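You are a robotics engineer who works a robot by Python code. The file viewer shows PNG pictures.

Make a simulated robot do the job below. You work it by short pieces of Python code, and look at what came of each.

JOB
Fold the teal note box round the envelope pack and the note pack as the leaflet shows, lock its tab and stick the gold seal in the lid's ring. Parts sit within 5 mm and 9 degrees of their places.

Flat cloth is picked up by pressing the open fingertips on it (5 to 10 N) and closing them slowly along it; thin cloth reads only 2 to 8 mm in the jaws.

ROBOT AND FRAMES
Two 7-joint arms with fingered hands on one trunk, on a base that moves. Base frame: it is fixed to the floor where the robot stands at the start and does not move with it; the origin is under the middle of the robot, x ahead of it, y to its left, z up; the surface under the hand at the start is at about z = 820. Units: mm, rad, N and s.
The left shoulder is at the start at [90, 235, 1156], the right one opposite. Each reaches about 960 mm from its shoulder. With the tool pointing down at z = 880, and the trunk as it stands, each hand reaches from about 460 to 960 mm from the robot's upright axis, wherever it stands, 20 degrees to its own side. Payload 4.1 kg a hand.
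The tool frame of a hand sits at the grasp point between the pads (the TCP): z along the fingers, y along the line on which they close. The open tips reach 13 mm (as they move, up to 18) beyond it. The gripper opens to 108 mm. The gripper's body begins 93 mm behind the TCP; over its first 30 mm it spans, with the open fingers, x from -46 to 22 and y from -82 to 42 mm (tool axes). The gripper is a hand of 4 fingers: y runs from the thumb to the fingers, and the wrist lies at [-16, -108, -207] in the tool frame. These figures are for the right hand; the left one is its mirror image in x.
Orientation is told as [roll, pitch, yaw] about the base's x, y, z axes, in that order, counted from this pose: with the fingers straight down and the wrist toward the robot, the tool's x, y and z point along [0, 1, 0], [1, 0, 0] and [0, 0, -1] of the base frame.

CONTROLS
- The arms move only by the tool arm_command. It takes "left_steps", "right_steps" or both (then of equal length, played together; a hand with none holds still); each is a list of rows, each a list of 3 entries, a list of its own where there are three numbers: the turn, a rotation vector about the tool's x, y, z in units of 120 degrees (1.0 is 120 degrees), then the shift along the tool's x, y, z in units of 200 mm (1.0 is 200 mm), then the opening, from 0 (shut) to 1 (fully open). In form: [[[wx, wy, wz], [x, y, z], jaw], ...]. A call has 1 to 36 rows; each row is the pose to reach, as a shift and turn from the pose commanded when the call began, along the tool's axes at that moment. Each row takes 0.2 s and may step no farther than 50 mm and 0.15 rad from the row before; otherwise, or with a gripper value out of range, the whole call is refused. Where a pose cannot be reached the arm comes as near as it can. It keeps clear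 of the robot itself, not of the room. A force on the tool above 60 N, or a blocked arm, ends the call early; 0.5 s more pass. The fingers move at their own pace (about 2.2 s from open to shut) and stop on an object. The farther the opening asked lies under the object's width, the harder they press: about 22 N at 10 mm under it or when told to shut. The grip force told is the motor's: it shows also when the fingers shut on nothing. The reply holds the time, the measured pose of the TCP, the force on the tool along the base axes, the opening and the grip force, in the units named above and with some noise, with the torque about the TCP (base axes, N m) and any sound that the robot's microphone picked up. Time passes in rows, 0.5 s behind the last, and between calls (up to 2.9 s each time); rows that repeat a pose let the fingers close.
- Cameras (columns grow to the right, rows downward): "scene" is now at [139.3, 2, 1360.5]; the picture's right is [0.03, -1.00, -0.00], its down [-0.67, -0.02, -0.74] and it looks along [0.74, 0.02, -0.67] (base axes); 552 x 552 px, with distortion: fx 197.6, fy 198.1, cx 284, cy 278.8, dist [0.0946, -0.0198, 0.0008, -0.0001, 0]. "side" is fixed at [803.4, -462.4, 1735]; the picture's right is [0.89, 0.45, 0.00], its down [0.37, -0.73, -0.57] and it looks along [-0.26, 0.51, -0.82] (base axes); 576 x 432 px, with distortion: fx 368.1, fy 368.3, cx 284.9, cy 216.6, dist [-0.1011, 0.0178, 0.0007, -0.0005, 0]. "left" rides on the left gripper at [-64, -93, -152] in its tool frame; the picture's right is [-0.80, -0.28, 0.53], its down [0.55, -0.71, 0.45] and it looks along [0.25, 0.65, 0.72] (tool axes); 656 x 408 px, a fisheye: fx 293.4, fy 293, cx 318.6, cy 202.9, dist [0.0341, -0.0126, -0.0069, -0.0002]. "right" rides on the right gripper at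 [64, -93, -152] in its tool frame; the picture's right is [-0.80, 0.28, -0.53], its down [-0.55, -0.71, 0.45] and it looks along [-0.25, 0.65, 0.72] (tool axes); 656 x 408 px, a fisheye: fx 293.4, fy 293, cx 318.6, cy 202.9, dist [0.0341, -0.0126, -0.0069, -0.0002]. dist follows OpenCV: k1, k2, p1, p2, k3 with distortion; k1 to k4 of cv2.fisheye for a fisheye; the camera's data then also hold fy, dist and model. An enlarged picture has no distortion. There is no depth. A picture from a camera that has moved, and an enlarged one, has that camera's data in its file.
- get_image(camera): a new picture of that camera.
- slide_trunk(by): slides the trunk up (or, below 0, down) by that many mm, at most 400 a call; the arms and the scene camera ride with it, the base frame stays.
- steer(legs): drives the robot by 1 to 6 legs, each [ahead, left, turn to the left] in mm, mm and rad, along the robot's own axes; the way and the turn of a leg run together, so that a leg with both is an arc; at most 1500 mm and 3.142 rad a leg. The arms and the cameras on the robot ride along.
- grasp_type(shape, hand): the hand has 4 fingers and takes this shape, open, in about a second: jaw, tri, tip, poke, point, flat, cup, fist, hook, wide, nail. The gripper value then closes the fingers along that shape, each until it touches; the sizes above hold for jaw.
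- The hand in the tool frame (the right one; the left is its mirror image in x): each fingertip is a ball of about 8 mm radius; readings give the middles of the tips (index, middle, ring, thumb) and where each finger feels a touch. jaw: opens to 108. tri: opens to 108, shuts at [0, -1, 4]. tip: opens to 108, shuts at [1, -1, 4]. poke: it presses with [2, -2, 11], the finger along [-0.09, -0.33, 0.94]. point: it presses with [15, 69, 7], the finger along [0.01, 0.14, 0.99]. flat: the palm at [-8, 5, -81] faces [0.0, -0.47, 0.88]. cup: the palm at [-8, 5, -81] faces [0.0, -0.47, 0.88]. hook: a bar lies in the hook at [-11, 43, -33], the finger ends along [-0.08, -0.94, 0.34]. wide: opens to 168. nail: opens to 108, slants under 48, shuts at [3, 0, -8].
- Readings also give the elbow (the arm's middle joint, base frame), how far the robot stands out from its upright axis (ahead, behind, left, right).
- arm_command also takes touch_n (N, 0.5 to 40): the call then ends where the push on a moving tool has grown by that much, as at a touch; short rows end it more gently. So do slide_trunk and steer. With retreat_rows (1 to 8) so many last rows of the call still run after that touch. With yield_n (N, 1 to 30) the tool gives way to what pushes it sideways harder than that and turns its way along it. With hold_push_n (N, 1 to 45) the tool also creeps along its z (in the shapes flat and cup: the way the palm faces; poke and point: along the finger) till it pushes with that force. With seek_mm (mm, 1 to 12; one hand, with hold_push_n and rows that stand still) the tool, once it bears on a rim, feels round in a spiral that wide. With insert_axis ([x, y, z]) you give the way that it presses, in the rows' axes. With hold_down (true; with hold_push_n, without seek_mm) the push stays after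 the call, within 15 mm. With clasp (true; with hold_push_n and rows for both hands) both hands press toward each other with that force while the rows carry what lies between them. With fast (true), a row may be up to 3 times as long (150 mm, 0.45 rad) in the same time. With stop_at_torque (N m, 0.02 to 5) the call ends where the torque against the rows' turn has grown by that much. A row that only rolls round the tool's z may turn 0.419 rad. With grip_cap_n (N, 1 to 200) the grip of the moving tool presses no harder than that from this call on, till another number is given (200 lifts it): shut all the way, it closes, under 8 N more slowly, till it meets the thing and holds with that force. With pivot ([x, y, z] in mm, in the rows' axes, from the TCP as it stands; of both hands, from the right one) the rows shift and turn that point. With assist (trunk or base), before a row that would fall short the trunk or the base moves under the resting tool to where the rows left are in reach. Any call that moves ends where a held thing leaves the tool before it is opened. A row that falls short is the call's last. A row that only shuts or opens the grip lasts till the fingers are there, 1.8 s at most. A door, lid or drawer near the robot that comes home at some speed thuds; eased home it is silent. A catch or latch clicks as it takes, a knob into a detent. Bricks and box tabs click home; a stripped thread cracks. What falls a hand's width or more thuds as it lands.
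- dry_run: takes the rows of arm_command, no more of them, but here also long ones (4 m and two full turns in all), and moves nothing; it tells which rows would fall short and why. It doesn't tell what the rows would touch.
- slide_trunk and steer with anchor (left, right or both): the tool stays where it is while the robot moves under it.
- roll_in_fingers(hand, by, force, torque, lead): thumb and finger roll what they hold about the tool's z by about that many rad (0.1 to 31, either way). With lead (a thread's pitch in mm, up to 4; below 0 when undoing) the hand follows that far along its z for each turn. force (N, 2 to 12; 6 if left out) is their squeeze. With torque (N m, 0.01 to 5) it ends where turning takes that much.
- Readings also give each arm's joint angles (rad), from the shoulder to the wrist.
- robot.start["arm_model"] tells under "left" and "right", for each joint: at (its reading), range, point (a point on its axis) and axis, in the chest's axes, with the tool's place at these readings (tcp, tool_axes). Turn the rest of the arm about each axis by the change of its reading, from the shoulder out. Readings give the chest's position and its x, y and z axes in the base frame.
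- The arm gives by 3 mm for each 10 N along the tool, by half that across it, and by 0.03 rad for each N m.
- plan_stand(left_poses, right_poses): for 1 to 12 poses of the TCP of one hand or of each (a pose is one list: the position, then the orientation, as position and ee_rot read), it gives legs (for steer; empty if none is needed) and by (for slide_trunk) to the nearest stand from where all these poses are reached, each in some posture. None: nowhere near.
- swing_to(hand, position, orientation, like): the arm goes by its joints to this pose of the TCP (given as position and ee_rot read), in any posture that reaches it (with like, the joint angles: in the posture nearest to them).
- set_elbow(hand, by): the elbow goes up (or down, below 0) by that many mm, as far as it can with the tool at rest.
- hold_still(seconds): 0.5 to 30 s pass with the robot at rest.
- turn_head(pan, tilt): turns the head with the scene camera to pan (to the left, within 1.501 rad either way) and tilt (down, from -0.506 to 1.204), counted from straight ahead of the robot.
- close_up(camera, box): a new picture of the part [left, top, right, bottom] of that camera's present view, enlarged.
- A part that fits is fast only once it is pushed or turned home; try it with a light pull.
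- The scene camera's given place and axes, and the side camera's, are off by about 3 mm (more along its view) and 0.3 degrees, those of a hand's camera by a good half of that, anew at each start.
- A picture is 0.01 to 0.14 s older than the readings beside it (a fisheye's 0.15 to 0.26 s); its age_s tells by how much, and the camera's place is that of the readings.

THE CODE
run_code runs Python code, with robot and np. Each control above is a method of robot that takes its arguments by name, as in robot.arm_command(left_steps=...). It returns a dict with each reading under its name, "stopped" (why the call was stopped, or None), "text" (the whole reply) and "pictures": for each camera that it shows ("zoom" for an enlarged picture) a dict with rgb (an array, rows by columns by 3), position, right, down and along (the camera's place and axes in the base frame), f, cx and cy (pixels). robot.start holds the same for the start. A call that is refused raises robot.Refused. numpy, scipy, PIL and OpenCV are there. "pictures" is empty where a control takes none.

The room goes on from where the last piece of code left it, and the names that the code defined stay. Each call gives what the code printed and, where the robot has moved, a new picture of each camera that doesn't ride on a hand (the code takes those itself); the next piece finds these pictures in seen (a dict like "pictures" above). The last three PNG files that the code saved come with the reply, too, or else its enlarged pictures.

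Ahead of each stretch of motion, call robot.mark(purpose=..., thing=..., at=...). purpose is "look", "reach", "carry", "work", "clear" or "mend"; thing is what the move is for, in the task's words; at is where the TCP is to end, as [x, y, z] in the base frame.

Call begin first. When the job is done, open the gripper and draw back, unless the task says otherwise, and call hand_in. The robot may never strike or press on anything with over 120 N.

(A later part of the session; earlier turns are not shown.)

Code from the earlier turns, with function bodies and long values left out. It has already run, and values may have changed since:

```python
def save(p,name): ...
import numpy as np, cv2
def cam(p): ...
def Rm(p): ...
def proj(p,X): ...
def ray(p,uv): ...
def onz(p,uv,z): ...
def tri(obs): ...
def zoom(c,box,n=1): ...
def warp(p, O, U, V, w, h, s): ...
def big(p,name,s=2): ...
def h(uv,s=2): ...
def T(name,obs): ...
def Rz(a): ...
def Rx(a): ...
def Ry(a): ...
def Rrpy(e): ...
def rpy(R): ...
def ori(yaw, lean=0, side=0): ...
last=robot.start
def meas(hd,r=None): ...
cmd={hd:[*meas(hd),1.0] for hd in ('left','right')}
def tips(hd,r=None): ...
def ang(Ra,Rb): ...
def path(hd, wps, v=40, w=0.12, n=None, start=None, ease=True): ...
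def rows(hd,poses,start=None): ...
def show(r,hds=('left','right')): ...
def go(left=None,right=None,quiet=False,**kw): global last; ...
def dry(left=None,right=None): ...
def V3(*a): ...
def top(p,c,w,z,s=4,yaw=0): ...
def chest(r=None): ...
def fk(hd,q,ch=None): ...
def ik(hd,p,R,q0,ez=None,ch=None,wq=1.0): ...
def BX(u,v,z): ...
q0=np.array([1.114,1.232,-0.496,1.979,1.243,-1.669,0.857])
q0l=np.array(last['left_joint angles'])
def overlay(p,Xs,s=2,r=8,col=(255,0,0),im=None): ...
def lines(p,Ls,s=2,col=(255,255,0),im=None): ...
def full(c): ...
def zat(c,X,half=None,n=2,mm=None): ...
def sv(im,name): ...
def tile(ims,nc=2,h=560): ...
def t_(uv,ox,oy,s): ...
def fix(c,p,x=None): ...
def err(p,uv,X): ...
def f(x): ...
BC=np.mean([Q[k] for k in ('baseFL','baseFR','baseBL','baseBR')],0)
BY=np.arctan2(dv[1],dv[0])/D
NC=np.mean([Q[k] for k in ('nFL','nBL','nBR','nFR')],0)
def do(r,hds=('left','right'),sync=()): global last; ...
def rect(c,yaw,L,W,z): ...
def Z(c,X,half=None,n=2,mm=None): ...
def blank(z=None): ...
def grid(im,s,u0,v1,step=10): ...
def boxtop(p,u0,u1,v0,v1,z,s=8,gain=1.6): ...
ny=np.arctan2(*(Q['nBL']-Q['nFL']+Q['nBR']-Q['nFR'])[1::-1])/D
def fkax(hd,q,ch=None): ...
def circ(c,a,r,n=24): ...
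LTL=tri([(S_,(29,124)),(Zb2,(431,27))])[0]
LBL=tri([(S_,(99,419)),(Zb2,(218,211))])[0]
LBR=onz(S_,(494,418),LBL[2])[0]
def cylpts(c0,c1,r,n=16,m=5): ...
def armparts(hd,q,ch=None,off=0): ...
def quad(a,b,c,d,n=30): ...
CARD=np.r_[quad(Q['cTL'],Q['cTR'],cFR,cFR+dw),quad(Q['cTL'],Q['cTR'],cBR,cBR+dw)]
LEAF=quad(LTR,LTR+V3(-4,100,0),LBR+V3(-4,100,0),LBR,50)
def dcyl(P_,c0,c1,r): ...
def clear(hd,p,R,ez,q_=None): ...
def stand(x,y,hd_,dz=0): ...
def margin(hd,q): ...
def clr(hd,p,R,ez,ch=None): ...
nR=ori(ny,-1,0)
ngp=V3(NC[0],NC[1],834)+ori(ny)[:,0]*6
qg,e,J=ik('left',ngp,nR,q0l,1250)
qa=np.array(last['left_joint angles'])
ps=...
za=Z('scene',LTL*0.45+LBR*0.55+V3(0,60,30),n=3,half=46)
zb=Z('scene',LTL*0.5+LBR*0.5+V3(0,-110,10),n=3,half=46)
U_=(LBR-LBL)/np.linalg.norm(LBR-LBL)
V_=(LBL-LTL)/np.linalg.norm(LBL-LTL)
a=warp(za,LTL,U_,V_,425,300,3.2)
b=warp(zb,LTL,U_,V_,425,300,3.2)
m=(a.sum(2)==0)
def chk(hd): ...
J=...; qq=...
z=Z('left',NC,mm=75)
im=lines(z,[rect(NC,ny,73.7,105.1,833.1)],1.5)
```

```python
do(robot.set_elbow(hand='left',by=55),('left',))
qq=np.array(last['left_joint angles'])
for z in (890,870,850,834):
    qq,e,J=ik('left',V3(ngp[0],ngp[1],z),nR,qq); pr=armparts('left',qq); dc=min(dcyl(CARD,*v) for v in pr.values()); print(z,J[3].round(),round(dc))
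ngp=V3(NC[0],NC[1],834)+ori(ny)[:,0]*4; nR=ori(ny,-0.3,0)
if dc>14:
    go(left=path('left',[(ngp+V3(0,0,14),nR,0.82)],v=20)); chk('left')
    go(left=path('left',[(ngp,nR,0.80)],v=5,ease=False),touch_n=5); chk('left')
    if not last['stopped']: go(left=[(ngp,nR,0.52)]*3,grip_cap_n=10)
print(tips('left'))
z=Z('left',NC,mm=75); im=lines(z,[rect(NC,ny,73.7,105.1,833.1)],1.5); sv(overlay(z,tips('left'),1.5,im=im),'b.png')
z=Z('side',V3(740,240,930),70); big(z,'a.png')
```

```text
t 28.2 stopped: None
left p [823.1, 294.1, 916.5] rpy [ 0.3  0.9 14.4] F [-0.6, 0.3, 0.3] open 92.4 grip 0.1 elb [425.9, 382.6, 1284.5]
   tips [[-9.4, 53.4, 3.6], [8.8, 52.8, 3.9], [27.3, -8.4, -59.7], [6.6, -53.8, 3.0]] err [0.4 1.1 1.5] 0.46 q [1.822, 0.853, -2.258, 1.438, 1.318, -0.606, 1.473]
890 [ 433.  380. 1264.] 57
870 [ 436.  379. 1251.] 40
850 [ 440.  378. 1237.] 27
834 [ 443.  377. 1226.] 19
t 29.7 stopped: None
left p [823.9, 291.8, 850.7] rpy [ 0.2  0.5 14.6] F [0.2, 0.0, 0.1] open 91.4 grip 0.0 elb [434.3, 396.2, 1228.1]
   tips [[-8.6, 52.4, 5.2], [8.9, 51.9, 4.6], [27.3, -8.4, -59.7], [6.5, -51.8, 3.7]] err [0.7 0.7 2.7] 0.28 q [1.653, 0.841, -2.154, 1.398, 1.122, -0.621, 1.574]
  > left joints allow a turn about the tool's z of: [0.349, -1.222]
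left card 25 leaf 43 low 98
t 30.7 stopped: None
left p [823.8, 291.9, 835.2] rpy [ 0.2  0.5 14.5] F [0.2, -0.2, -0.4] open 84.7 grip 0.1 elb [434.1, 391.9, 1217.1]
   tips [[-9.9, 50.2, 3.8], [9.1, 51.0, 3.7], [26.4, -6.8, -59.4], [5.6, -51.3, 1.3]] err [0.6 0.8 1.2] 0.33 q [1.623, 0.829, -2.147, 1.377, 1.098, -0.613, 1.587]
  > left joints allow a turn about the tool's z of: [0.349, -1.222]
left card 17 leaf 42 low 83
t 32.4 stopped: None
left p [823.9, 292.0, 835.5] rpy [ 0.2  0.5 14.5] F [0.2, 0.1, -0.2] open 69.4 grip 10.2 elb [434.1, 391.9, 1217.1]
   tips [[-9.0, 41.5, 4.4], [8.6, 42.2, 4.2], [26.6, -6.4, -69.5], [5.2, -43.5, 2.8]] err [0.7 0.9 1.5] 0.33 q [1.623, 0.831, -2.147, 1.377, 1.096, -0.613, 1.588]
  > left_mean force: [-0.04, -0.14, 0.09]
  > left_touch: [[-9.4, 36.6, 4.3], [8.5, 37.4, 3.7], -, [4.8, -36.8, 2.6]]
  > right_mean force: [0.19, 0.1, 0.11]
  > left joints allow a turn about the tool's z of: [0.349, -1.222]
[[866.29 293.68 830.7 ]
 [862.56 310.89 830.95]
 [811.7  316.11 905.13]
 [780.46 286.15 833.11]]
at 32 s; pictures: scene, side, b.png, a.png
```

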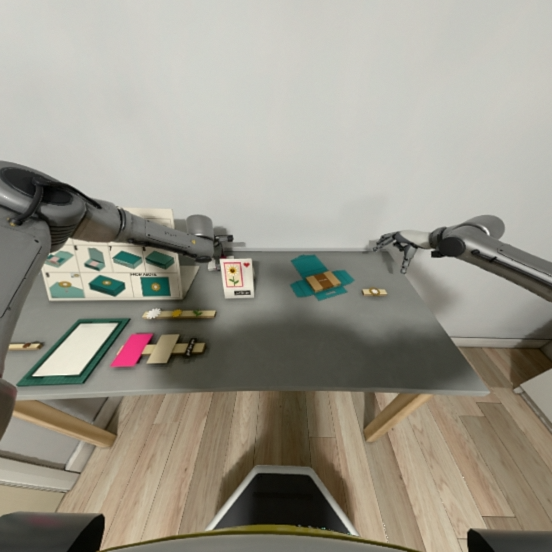

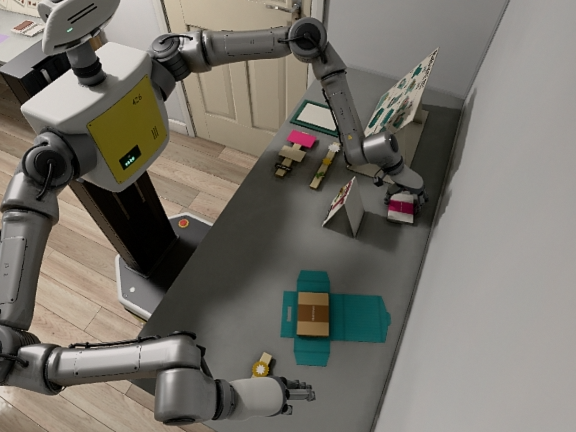

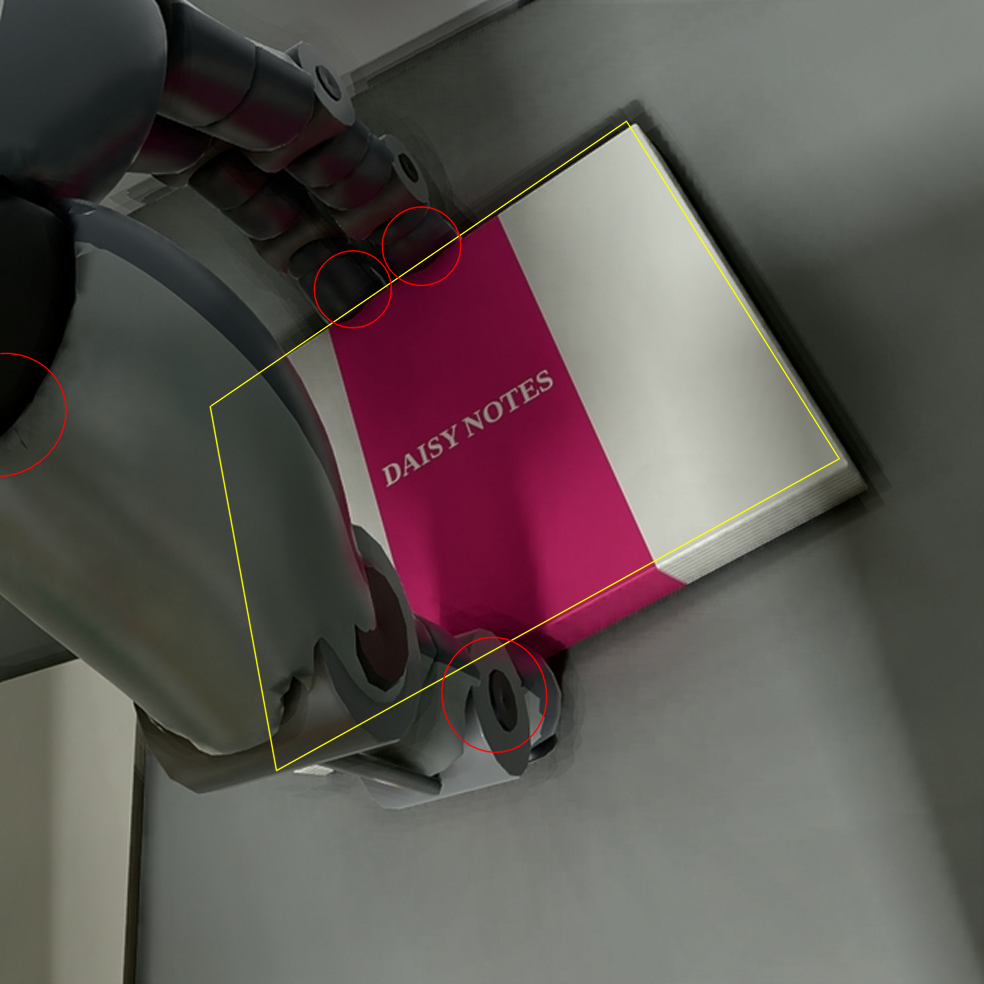

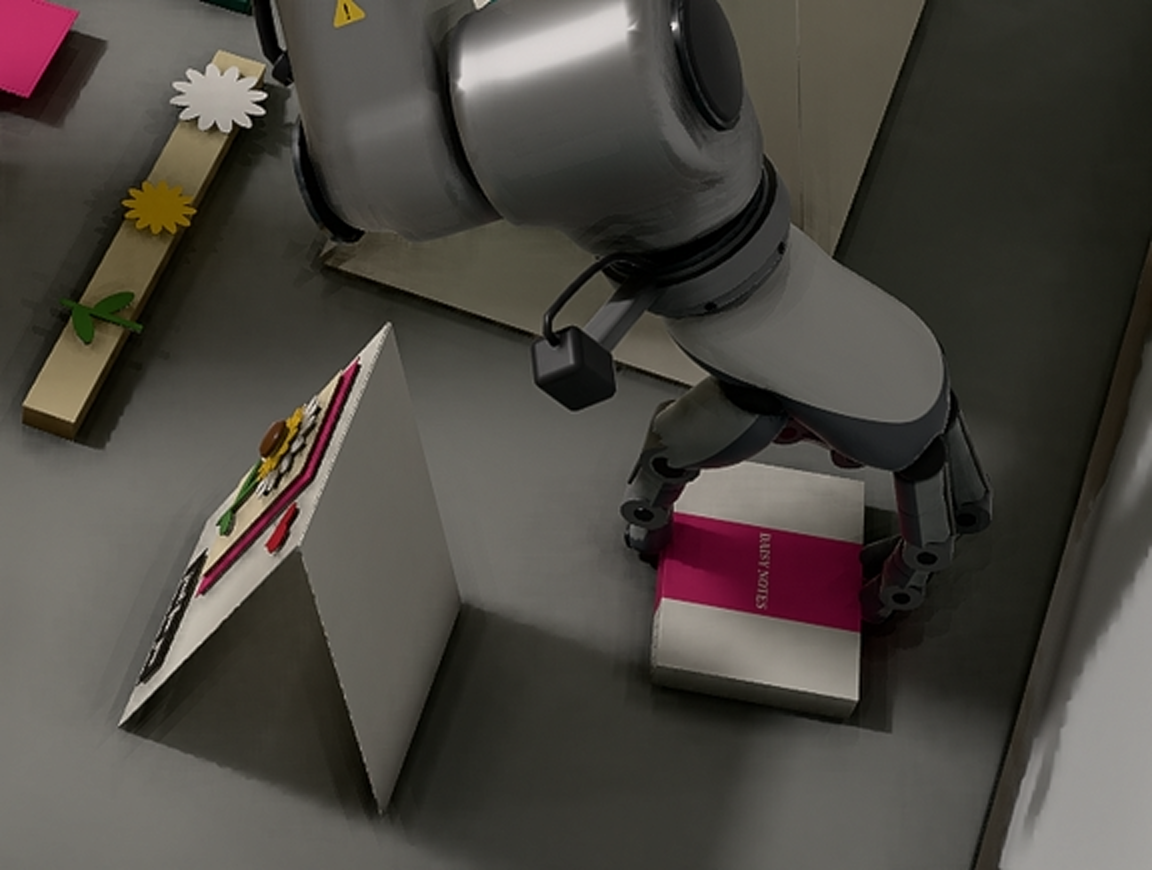

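```python
pm,Rmm=meas('left'); pc,Rc,_=cmd['left']
Rp=Rz(BY-ny); lpR=Rp@Rc; lpp=V3(BC[0],BC[1],0)+Rp@(pc-V3(NC[0],NC[1],0)); lpp[2]=834+13.3+11
print(lpp)
ps=path('left',[(pc+V3(0,0,60),Rc,None),(V3(815,235,945),Rz(2)@Rc,None),(V3(790,90,950),Rz(5)@Rc,None),(V3(745,-70,915),Rz(8)@Rc,None),(lpp+V3(2,5,12),lpR,None),(lpp,lpR,None)],v=36)
qq=np.array(last['left_joint angles']); mins=[]
for p,R,g in ps:
    qq,e,J=ik('left',p,R,qq); pr=armparts('left',qq); th=np.array([p+R@V3(x,y,z) for x,y,z in ((5,-55,2),(5,-70,-40),(48,-37,15),(-57,-37,15))])
    mins.append((round(min(np.linalg.norm(CARD-t,axis=1).min() for t in th)-10),round(min(dcyl(CARD,*v) for v in pr.values())),round(min(dcyl(LEAF,*v) for v in pr.values())),round(e)))
print(len(ps),mins,qq,J[3])
dry(left=ps)
```

```text
[ 718.16 -136.43  858.3 ]
19 [(58, 18, 43, 0), (62, 26, 44, 0), (69, 45, 45, 0), (74, 69, 47, 0), (68, 95, 77, 0), (63, 107, 110, 0), (57, 111, 142, 0), (49, 107, 176, 0), (42, 103, 211, 0), (34, 103, 245, 0), (46, 109, 280, 0), (73, 119, 311, 0), (105, 134, 327, 0), (138, 153, 345, 0), (169, 175, 362, 0), (196, 196, 376, 0), (211, 209, 382, 0), (217, 214, 383, 0), (219, 216, 383, 0)] [ 1.83  0.08 -2.    1.22  1.37 -1.13  2.05] [ 450.43  100.04 1214.48]
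every row is in reach
left fingertips at the last pose, as now bent (base frame): [[760.0, -128.0, 854.0], [753.0, -111.0, 855.0], [702.0, -114.0, 928.0], [677.0, -148.0, 856.0]]
at 32 s; pictures: scene, side
```

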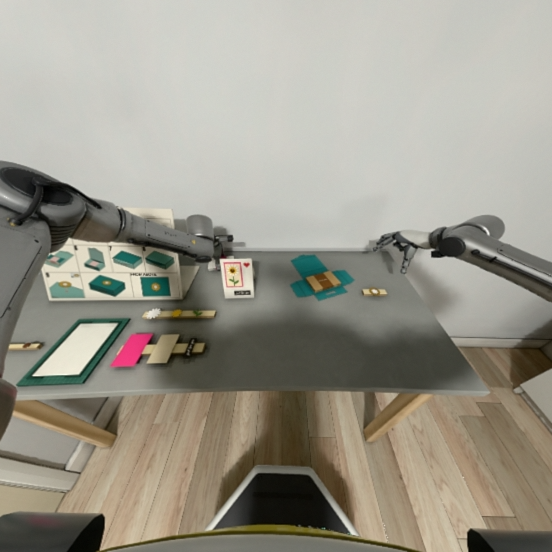

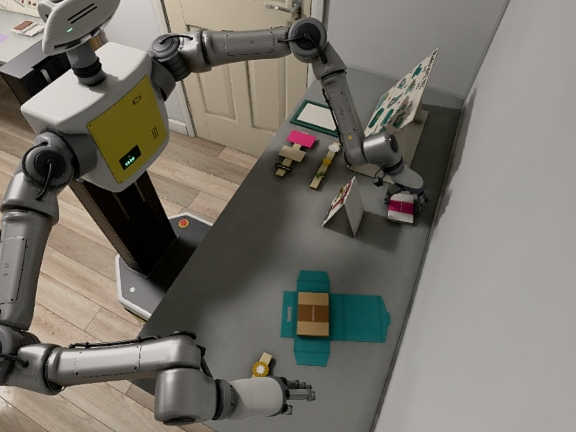

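```python
robot.mark(purpose='carry',thing='note pack',at=[float(lpp[0]),float(lpp[1]),847.5])
go(left=ps)
zt=833.1+13.3+11
for c,nm,kw in (('scene','a.png',dict(half=40)),('side','b.png',dict(half=48)),('left','c.png',dict(mm=100))):
    z=Z(c,BX(0,0,840),**kw); im=lines(z,blank(),2,(255,0,0)); im=lines(z,[rect(BC,BY,73.7,105.1,zt)],2,im=im); sv(im,nm)
```

```text
t 37.4 stopped: None
left p [718.2, -136.2, 858.9] rpy [ 0.2  0.1 23.3] F [0.2, -0.9, -0.7] open 69.1 grip 9.7 elb [449.1, 102.7, 1222.2]
   tips [[-9.0, 41.5, 4.4], [8.6, 42.2, 4.2], [26.5, -5.5, -70.6], [5.2, -43.5, 2.8]] err [0.  0.2 0.6] 0.3 q [1.855, 0.094, -2.007, 1.258, 1.382, -1.127, 2.072]
  > left_touch: [[-8.6, 36.3, 5.5], [9.0, 37.2, 4.2], -, [5.5, -37.3, 2.3]]
  > left joints allow a turn about the tool's z of: [1.222, -0.524]
at 37 s; pictures: scene, side, a.png, b.png, c.png
```

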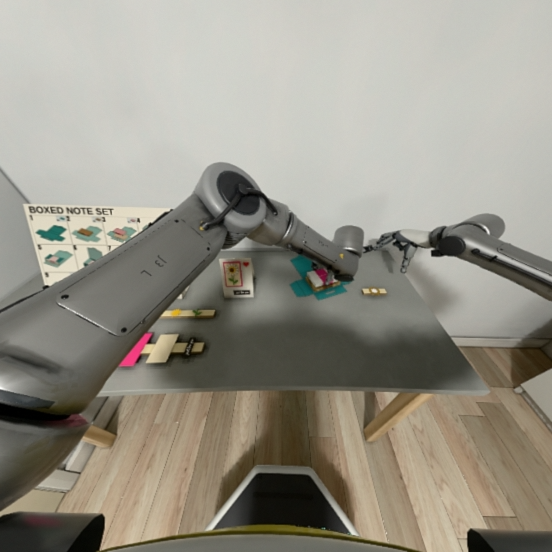

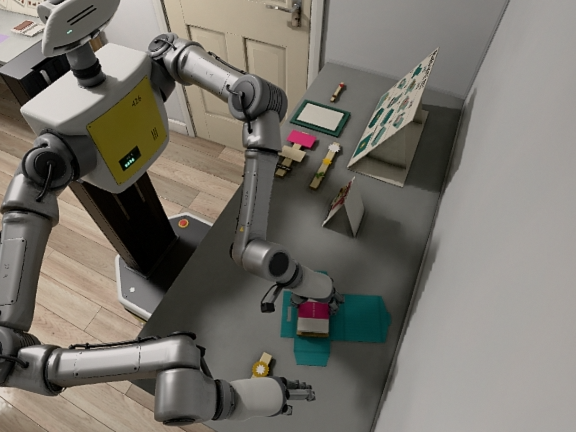

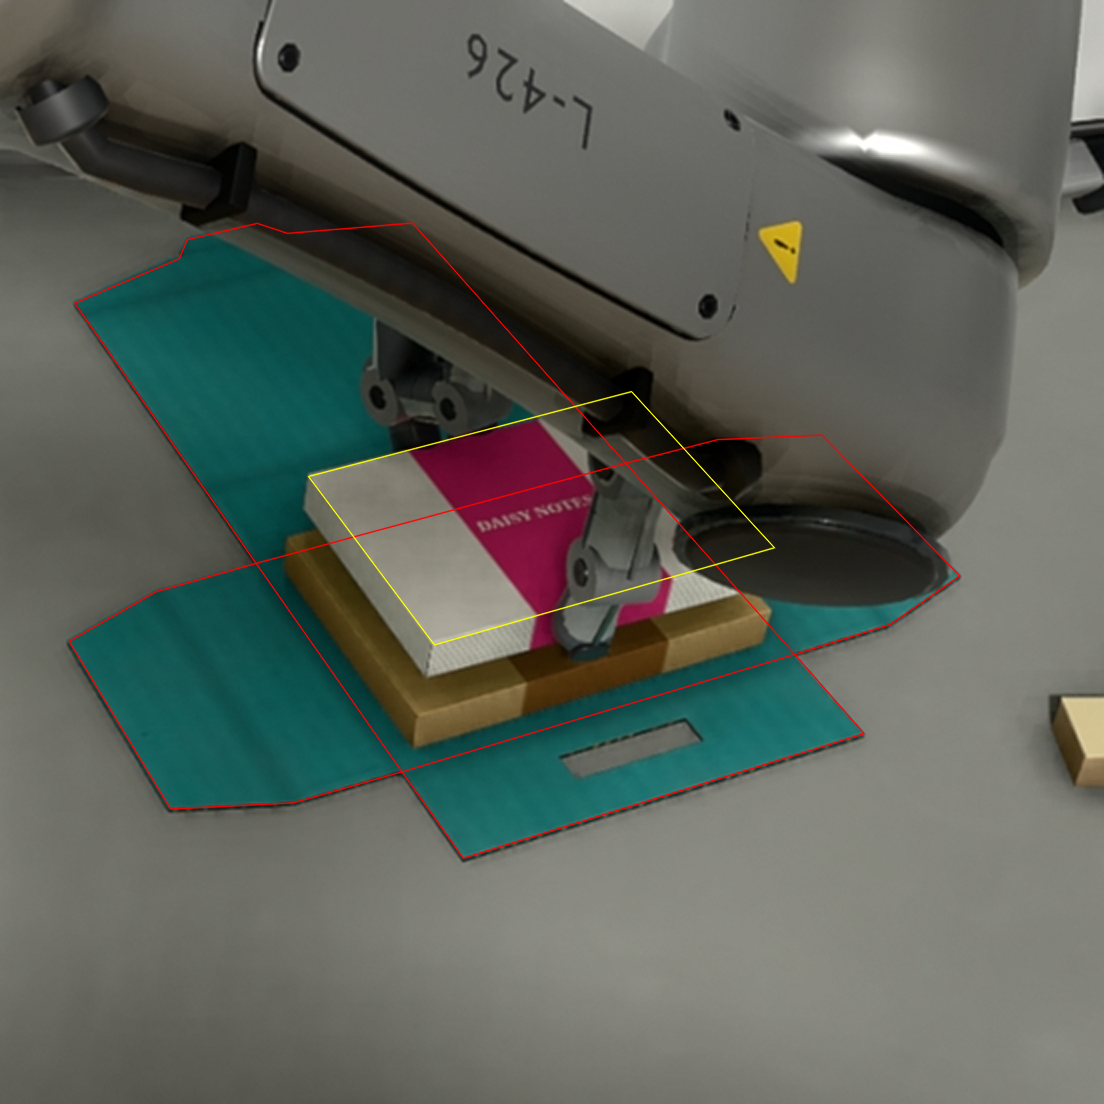

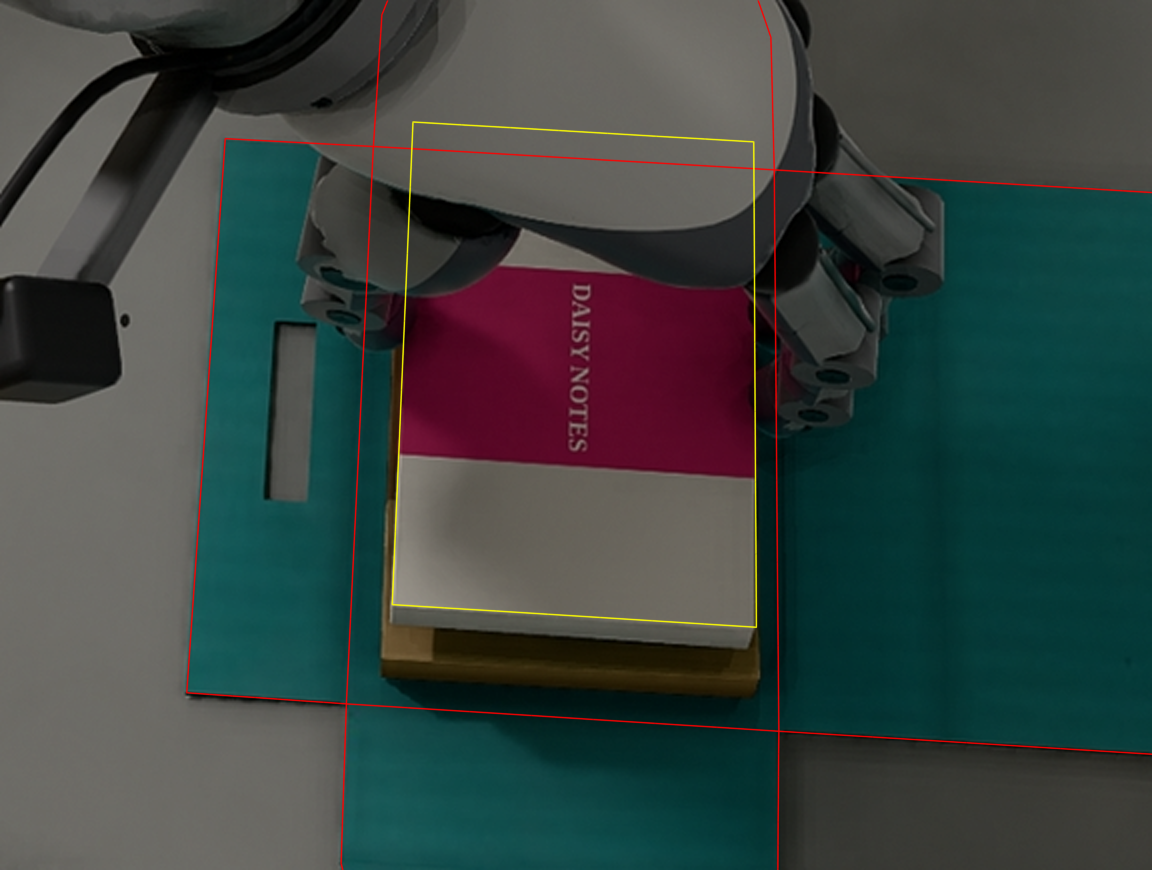

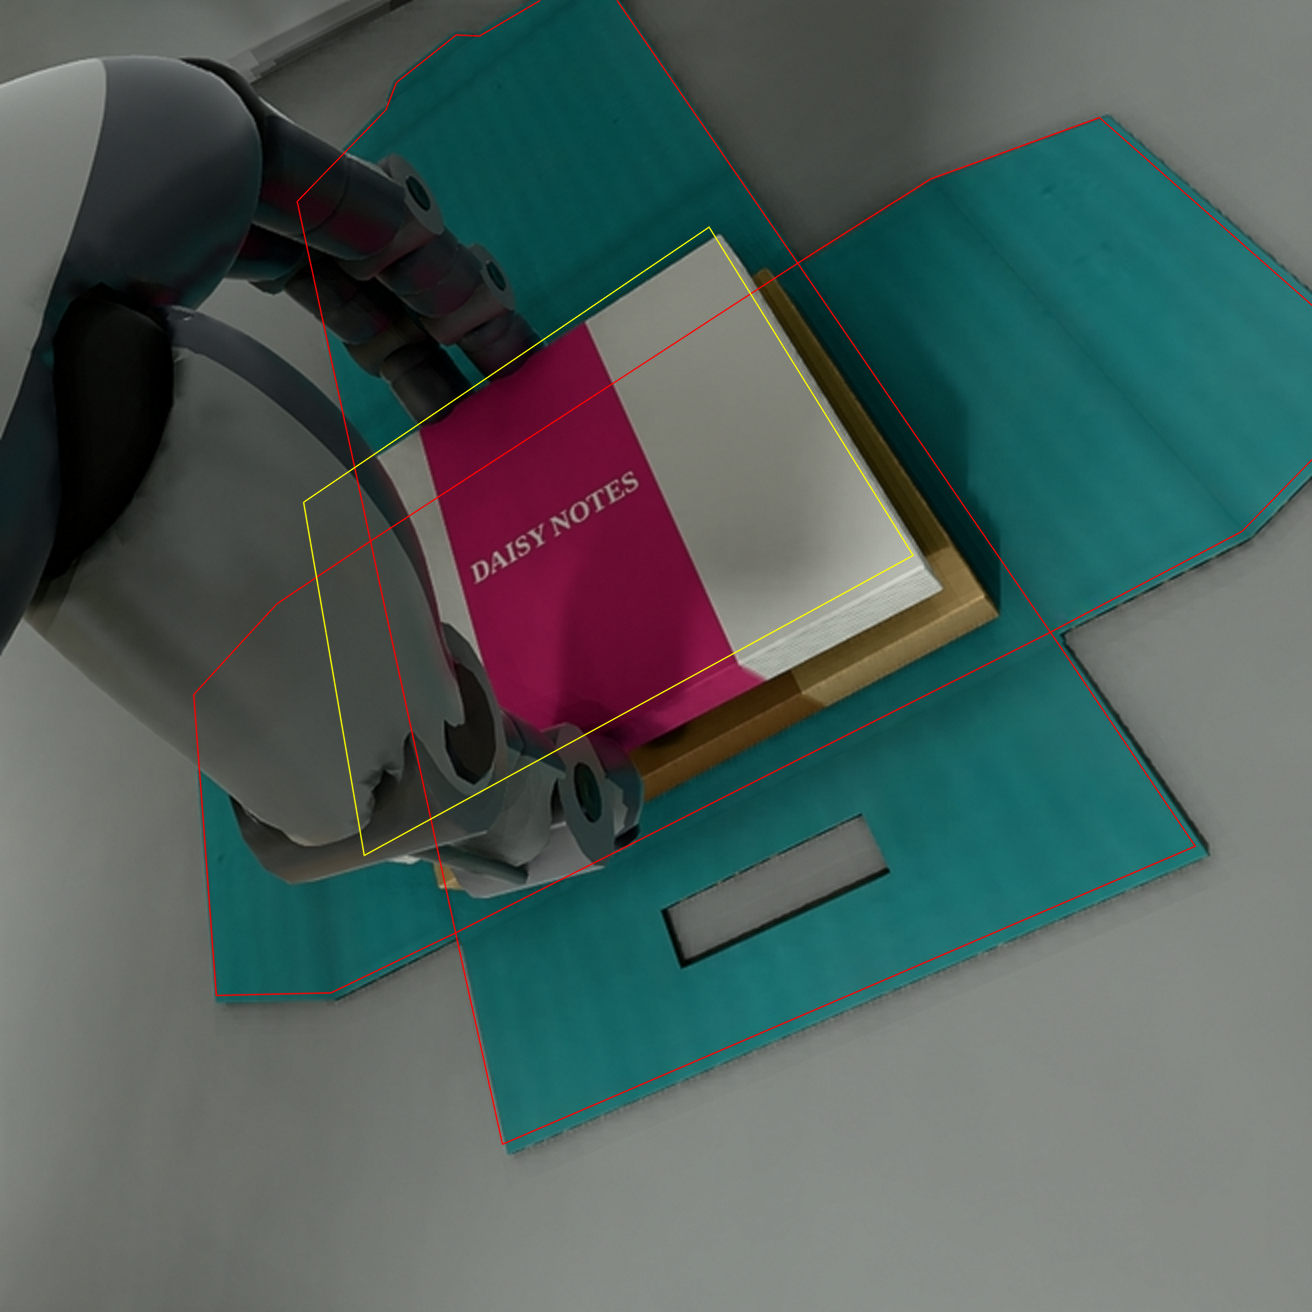

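```python
p1=lpp+V3(0.4,-0.2,0); p1[2]=844.5
go(left=path('left',[(p1,lpR,None)],v=3,ease=False),touch_n=2.5)
robot.mark(purpose='reach',thing='right side wall of the note box',at=BX(88,-30,835).tolist())
do(robot.grasp_type(shape='nail',hand='right'),('right',))
p0,Rr,_=cmd['right']
go(right=[(p0,Rr,0.40)]*2,grip_cap_n=200)
tr=tips('right')
ims=[overlay(z,tr) for z in (Z('scene',tr[[0,3]].mean(0),22),Z('side',tr[[0,3]].mean(0),36),Z('right',tr[3],45),Z('right',tr[0],45))]
sv(tile(ims,2,700),'a.png')
```

```text
t 39.0 stopped: stopped in row 5 (left hand): the force on the tool changed by as much as was asked; the commanded pose now lies on the row's line, as far along as the tool got
left p [717.7, -136.6, 848.9] rpy [ 0.2  0.1 23.3] F [-0.4, 0.0, 0.5] open 69.1 grip 10.1 elb [446.8, 96.1, 1211.0]
   tips [[-9.0, 41.5, 4.4], [8.6, 42.2, 4.2], [26.5, -5.5, -70.6], [5.2, -43.5, 2.8]] err [0. 0. 0.] 0.0 q [1.836, 0.084, -2.011, 1.244, 1.368, -1.124, 2.077]
  > left_touch: [[-9.2, 36.1, 4.9], [8.8, 36.5, 2.9], -, [5.4, -36.6, 3.6]]
  > left joints allow a turn about the tool's z of: [1.222, -0.524]
  > stopped in row 5 (left hand): the force on the tool changed by as much as was asked; the commanded pose now lies on the row's line, as far along as the tool got
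t 40.0 stopped: None
right p [741.2, -366.0, 923.7] rpy [  0.2 -15.1  31.3] F [0.1, 0.7, -1.0] open 103.9 grip 0.1 elb [281.9, -563.1, 1084.7]
   tips [[0.1, 59.8, 2.6], [-9.7, -4.4, -45.7], [-27.0, -8.2, -60.5], [-6.8, -60.8, 2.8]] err [ 0.9 -0.7 -1.3] 0.3 q [0.808, 1.222, -0.742, 1.705, 1.365, -0.714, 0.059]
  > left_touch: [[-9.6, 36.4, 5.1], [9.2, 36.5, 4.3], -, [4.8, -37.4, 2.5]]
t 42.2 stopped: None
right p [741.2, -366.0, 923.7] rpy [  0.2 -15.1  31.3] F [-0.3, 0.0, 0.5] open 43.4 grip 0.0 elb [281.9, -563.1, 1084.7]
   tips [[-0.1, 28.7, -7.7], [-10.2, -4.1, -50.8], [-26.8, -7.5, -60.2], [-0.6, -30.0, -8.5]] err [ 0.9 -0.7 -1.3] 0.3 q [0.808, 1.222, -0.742, 1.705, 1.365, -0.714, 0.059]
  > left_mean force: [0.02, -0.05, 0.53]
  > left_touch: [[-8.6, 36.4, 5.3], [8.9, 37.6, 4.0], -, [4.0, -37.9, 3.6]]
  > right_mean force: [0.03, -0.11, -0.03]
  > right joints allow a turn about the tool's z of: [2.967, -1.92]
at 42 s; pictures: scene, side, a.png
```

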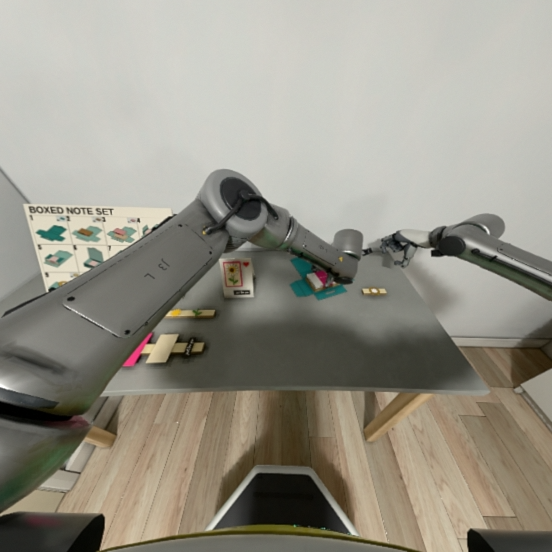

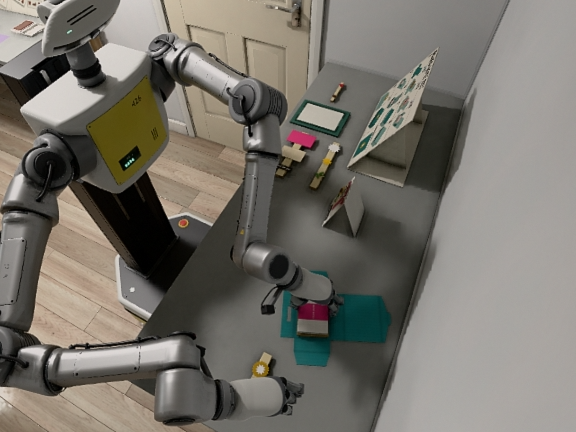

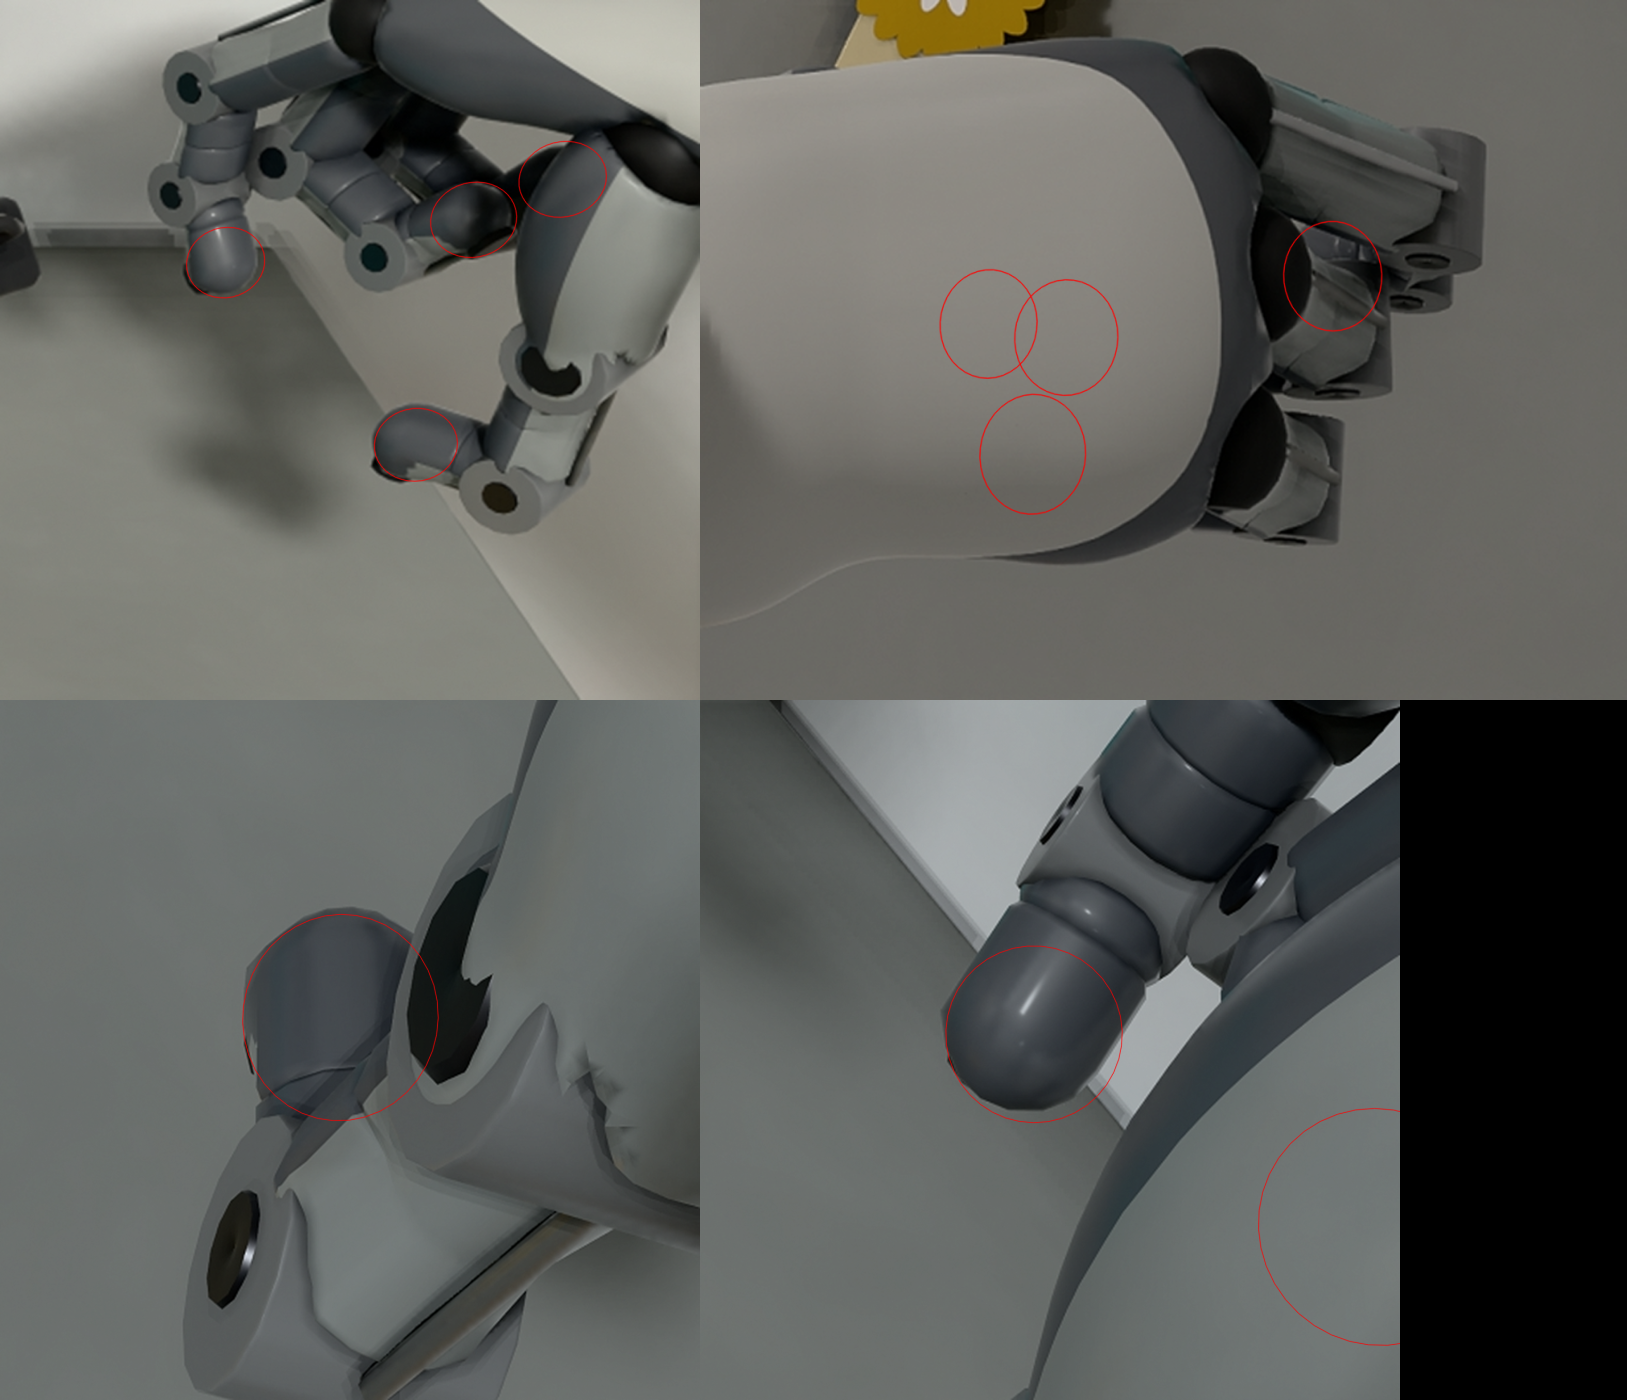

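```python
zA,zB,zC,zD=Z('scene',tr[[0,3]].mean(0),22),Z('side',tr[[0,3]].mean(0),36),Z('right',tr[3],45),Z('right',tr[0],45)
pm,Rmm=meas('right')
def tool(X): return (Rmm.T@(X-pm)).round(1)
sA=700/552; sC=700/656
for nm,a,zz,b in (('thumbIP',(499,497),zC,(232,548)),('thumbMP',(551,374),zC,(448,275)),('indexDIP',(171,195),zD,(361,114)),('midPIP',(272,161),zD,(550,180)),('thumbtip',(415,440),zC,(338,305)),('indextip',(222,260),zD,(333,322))):
    X,e=tri([(zA,h(a,sA)),(zz,h(b,sC))]); print(nm,tool(X),e)
z=Z('scene',tr[3],12,4); big(z,'a.png',2); print(cam(z))
z2=Z('left',tr[3],30,4); big(z2,'b.png',1.5)
z3=Z('left',tr[0],30,4); big(z3,'c.png',1.5)
```

```text
thumbIP [  5.9 -52.5 -18.9] [0.5 0.5]
thumbMP [ 13.7 -44.3 -54.3] [0.1 0.1]
indexDIP [  8.1  45.1 -16.5] [0.2 0.2]
midPIP [ -4.   36.2 -31.9] [0. 0.]
thumbtip [  0.5 -29.8 -10. ] [0.2 0.2]
indextip [ 0.5 29.4 -8.1] [0.1 0.1]
{'position': array([ 139.71,   -2.77, 1355.48]), 'right': array([ 0.03, -1.  ,  0.  ]), 'down': array([-0.67, -0.02, -0.74]), 'along': array([ 0.74,  0.02, -0.67]), 'f': 3317.5, 'cx': -1599.6, 'cy': 535.2, 'age_s': 0.101}
Traceback (most recent call last):
  File "code37", line 9, in <module>
    z2=Z('left',tr[3],30,4); big(z2,'b.png',1.5)
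  File "code18", line 4, in Z
    def Z(c,X,half=None,n=2,mm=None): return fix(c,zat(c,X,half,n,mm))
                                                   ~~~^^^^^^^^^^^^^^^
  File "code14", line 25, in zat
    return zoom(c,b,n)
  File "code4", line 44, in zoom
    z=robot.close_up(camera=c,box=[int(round(b)) for b in box])['pictures']['zoom']; ims.append(z['rgb'].astype(float))
      ~~~~~~~~~~~~~~^^^^^^^^^^^^^^^^^^^^^^^^^^^^^^^^^^^^^^^^^^^
Refused: 684 is not a number from 0 to 656
at 42 s; pictures: a.png
```

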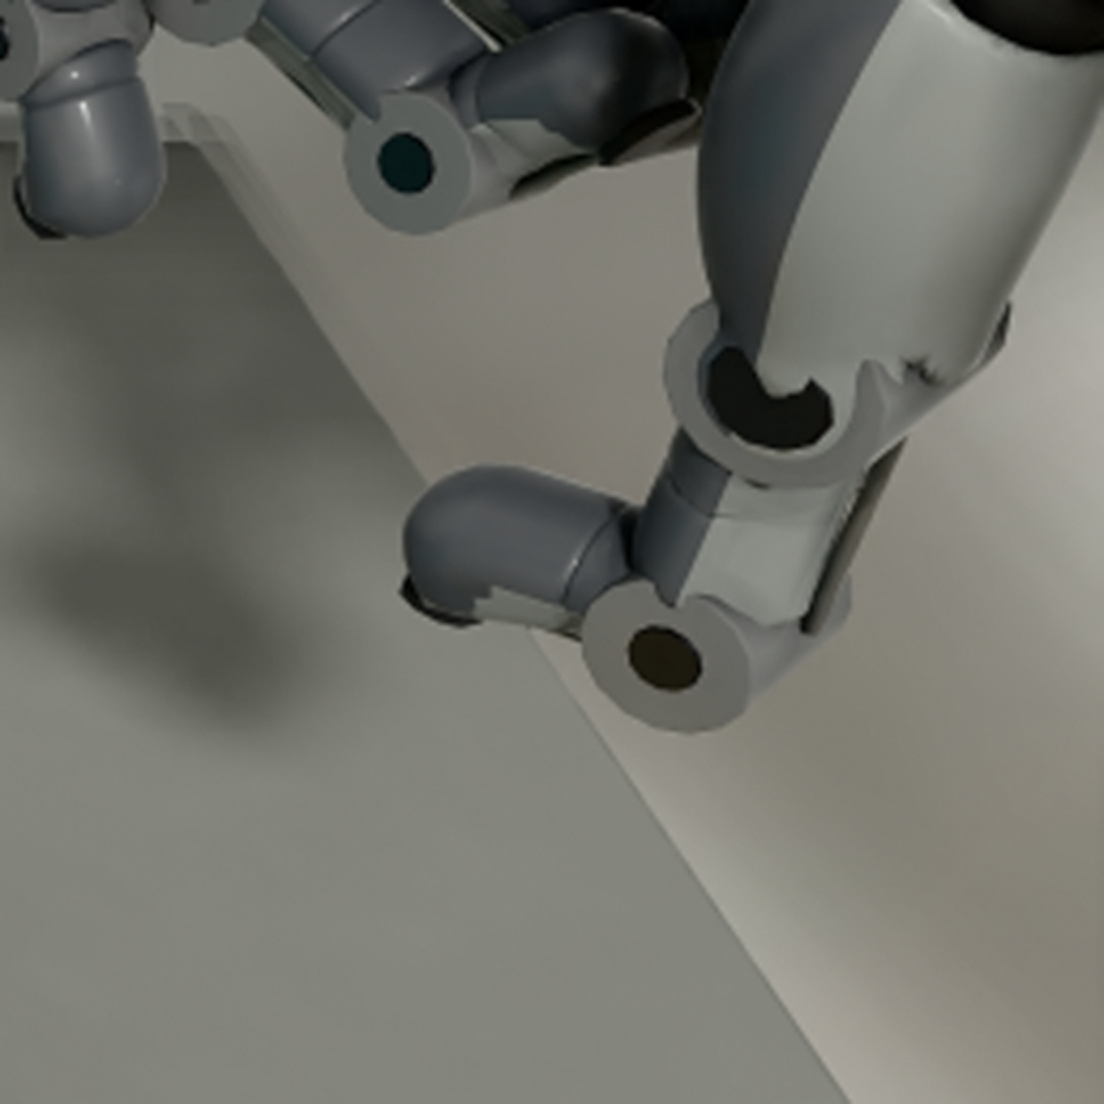

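```python
TH=V3(0,-16,-8.5)   # thumb ball in the tool frame at a 16 mm opening
def at(X,R,t): return np.asarray(X,float)-R@t
def ev(tests,ch,ezs=(1060,)):
    for nm,hd,p,R in tests:
      for ez in ezs:
        q,e,J=ik(hd,p,R,q0l if hd=='left' else q0,ez,ch); pr=armparts(hd,q,ch)
        dc=min(dcyl(CARD,*v) for v in pr.values()); dl=min(dcyl(LEAF,*v) for v in pr.values())
        al=np.concatenate([cylpts(*v) for v in pr.values()])
        print('  %-7s e%5.1f m%.2f card%4d leaf%4d low%4d wall%4d'%(nm,e,margin(hd,q),dc,dl,al[:,2].min()-820,935-al[:,0].max()),q,J[3].round())
RR=ori(BY+90,12); RL=ori(BY-90,12)
tests=[('Rflap','right',at(BX(134,0,829),RR,TH),RR),('Lflap','left',at(BX(-134,0,829),RL,TH),RL),
('Rsweep','right',BX(70,0,850),ori(BY+30,0,25)),('Lsweep','left',BX(-70,0,850),ori(BY-30,0,-25)),
('front','right',at(BX(30,-86,829),ori(BY,12),TH),ori(BY,12)),('back','right',at(BX(70,75,829),RR,TH),RR),
('lip','right',BX(0,-60,845),ori(BY+10,30)),('lidL','left',BX(0,60,900),ori(BY-30,0)),('seal','right',V3(667,-320,835),ori(0))]
print(ori(BY,0,25)[:,2],Rz(BY)@V3(0,-1,0))
for st in [(0,0,0),(95,-110,5)]:
    print(st); ev(tests,stand(*st),(1060,1180))
```

```text
[-0.17  0.39 -0.91] [ 0.39 -0.92  0.  ]
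(0, 0, 0)
  Rflap   e 46.8 m0.26 card 362 leaf 605 low  73 wall 101 [ 1.25  0.46 -0.47  0.37  1.57 -1.75 -1.86] [ 460. -307. 1085.]
  Rflap   e 46.8 m0.26 card 362 leaf 605 low  73 wall 101 [ 1.26  0.46 -0.5   0.36  1.6  -1.74 -1.87] [ 460. -306. 1087.]
  Lflap   e  0.0 m0.84 card  10 leaf 174 low  67 wall 224 [ 1.16  0.68 -1.32  1.67  1.22 -0.56  0.11] [ 430.  384. 1059.]
  Lflap   e  0.0 m0.63 card  24 leaf 202 low  67 wall 224 [ 1.53  0.68 -1.94  1.64  0.9  -0.07  0.75] [ 456.  352. 1173.]
  Rsweep  e  0.0 m0.70 card 345 leaf 586 low  81 wall 111 [ 1.1   0.68 -0.77  0.94  1.83 -1.31 -0.49] [ 424. -394. 1057.]
  Rsweep  e  0.2 m0.17 card 345 leaf 586 low  81 wall 111 [ 1.45  0.73 -1.68  0.8   2.7  -1.07 -0.8 ] [ 449. -371. 1159.]
  Lsweep  e  0.0 m0.83 card  86 leaf 187 low  81 wall 210 [ 1.21  0.57 -1.38  1.68  0.67 -0.88  1.66] [ 445.  343. 1058.]
  Lsweep  e  0.0 m0.68 card  86 leaf 216 low  81 wall 210 [ 1.55  0.6  -1.88  1.67  0.6  -0.58  2.13] [ 465.  319. 1174.]
  front   e  0.0 m0.55 card 303 leaf 549 low  67 wall 256 [ 0.89  1.08 -1.26  1.97  0.42 -0.75  1.13] [ 321. -525. 1057.]
  front   e  0.1 m0.61 card 303 leaf 549 low  67 wall 256 [ 1.35  1.13 -1.92  1.91  0.09 -0.52  1.76] [ 363. -505. 1171.]
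  back    e 75.2 m0.33 card 283 leaf 522 low  76 wall  84 [ 1.29  0.35 -0.51  0.37  1.58 -1.59 -1.79] [ 467. -261. 1088.]
  back    e 75.2 m0.32 card 283 leaf 522 low  76 wall  84 [ 1.3   0.35 -0.53  0.36  1.59 -1.59 -1.79] [ 467. -261. 1089.]
  lip     e  0.1 m0.64 card 296 leaf 540 low  43 wall 280 [ 0.84  1.12 -1.33  1.87 -0.32 -0.38  1.66] [ 302. -538. 1051.]
  lip     e  0.1 m0.42 card 296 leaf 540 low  68 wall 280 [ 1.35  1.13 -1.99  1.77 -0.89 -0.47  2.58] [ 361. -507. 1171.]
  lidL    e  0.0 m0.55 card 142 leaf 269 low 147 wall 133 [ 1.32  0.15 -1.08  1.11  0.66 -1.31  1.08] [ 457.  176. 1061.]
  lidL    e  0.0 m0.67 card 181 leaf 298 low 147 wall 133 [ 1.64  0.27 -1.68  1.19  1.11 -0.99  1.39] [ 472.  185. 1177.]
  seal    e  0.0 m0.57 card 375 leaf 615 low  82 wall 243 [ 0.79  1.15 -1.    1.94  0.7  -1.09  1.1 ] [ 291. -548. 1059.]
  seal    e  0.0 m0.57 card 375 leaf 615 low  82 wall 243 [ 1.26  1.27 -1.7   1.95  0.67 -0.79  1.45] [ 320. -542. 1174.]
(95, -110, 5)
  Rflap   e  0.0 m0.60 card 376 leaf 616 low  67 wall  39 [ 1.04  0.81 -0.92  1.24  2.11 -1.41 -1.41] [ 529. -515. 1055.]
  Rflap   e  0.1 m0.13 card 376 leaf 616 low  67 wall  48 [ 1.43  0.85 -1.68  1.13  2.73 -1.19 -1.74] [ 559. -485. 1165.]
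  Lflap   e  0.0 m0.50 card  10 leaf 170 low  67 wall 224 [ 1.05  0.9  -1.31  2.01  1.13 -0.56  0.14] [ 434.  387. 1059.]
  Lflap   e  0.1 m0.58 card  26 leaf 186 low  67 wall 224 [ 1.44  0.91 -1.92  1.94  0.55 -0.1   0.88] [ 471.  363. 1170.]
  Rsweep  e  0.0 m0.83 card 345 leaf 586 low  81 wall 110 [ 0.96  0.96 -0.95  1.68  1.74 -0.94  0.02] [ 496. -566. 1058.]
  Rsweep  e  0.0 m0.68 card 345 leaf 586 low  81 wall 111 [ 1.36  1.04 -1.55  1.66  2.18 -0.61 -0.19] [ 523. -551. 1173.]
  Lsweep  e  0.0 m0.46 card  86 leaf 174 low  81 wall 210 [ 1.11  0.79 -1.4   2.05  0.56 -0.92  1.72] [ 463.  351. 1058.]
  Lsweep  e  0.0 m0.49 card  86 leaf 195 low  81 wall 210 [ 1.48  0.82 -1.89  2.02  0.38 -0.66  2.18] [ 494.  329. 1174.]
  front   e  0.0 m0.24 card 303 leaf 549 low  67 wall 256 [ 0.94  1.05 -1.47  2.27  0.14 -1.09  1.51] [ 470. -596. 1057.]
  front   e  0.0 m0.27 card 303 leaf 549 low  67 wall 256 [ 1.4   1.06 -2.04  2.25 -0.01 -0.97  1.97] [ 517. -560. 1173.]
  back    e  0.0 m0.55 card 307 leaf 537 low  67 wall  -3 [ 1.16  0.55 -0.89  0.92  2.02 -1.45 -1.43] [ 567. -413. 1055.]
  back    e  0.2 m0.02 card 307 leaf 537 low  67 wall   5 [ 1.49  0.55 -1.75  0.75  2.84 -1.28 -1.76] [ 588. -375. 1148.]
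  lip     e  0.0 m0.31 card 296 leaf 540 low  43 wall 280 [ 0.92  1.08 -1.59  2.21 -0.42 -0.88  1.76] [ 459. -606. 1056.]
  lip     e  0.0 m0.34 card 296 leaf 540 low  53 wall 280 [ 1.42  1.03 -2.19  2.17 -0.57 -0.99  2.28] [ 523. -551. 1173.]
  lidL    e  0.0 m0.58 card  97 leaf 198 low 147 wall 133 [ 1.25  0.44 -1.2   1.71  0.7  -1.43  1.29] [ 525.  219. 1060.]
  lidL    e  0.0 m0.77 card 153 leaf 236 low 147 wall 133 [ 1.56  0.53 -1.61  1.74  0.88 -1.14  1.57] [ 538.  221. 1178.]
  seal    e  0.0 m0.18 card 375 leaf 615 low  82 wall 243 [ 0.74  1.2  -1.12  2.34  0.49 -1.35  1.49] [ 414. -644. 1058.]
  seal    e  0.0 m0.18 card 375 leaf 615 low  82 wall 243 [ 1.25  1.3  -1.78  2.34  0.44 -1.11  1.82] [ 451. -631. 1174.]
at 42 s; pictures: none, as the robot has not moved
```

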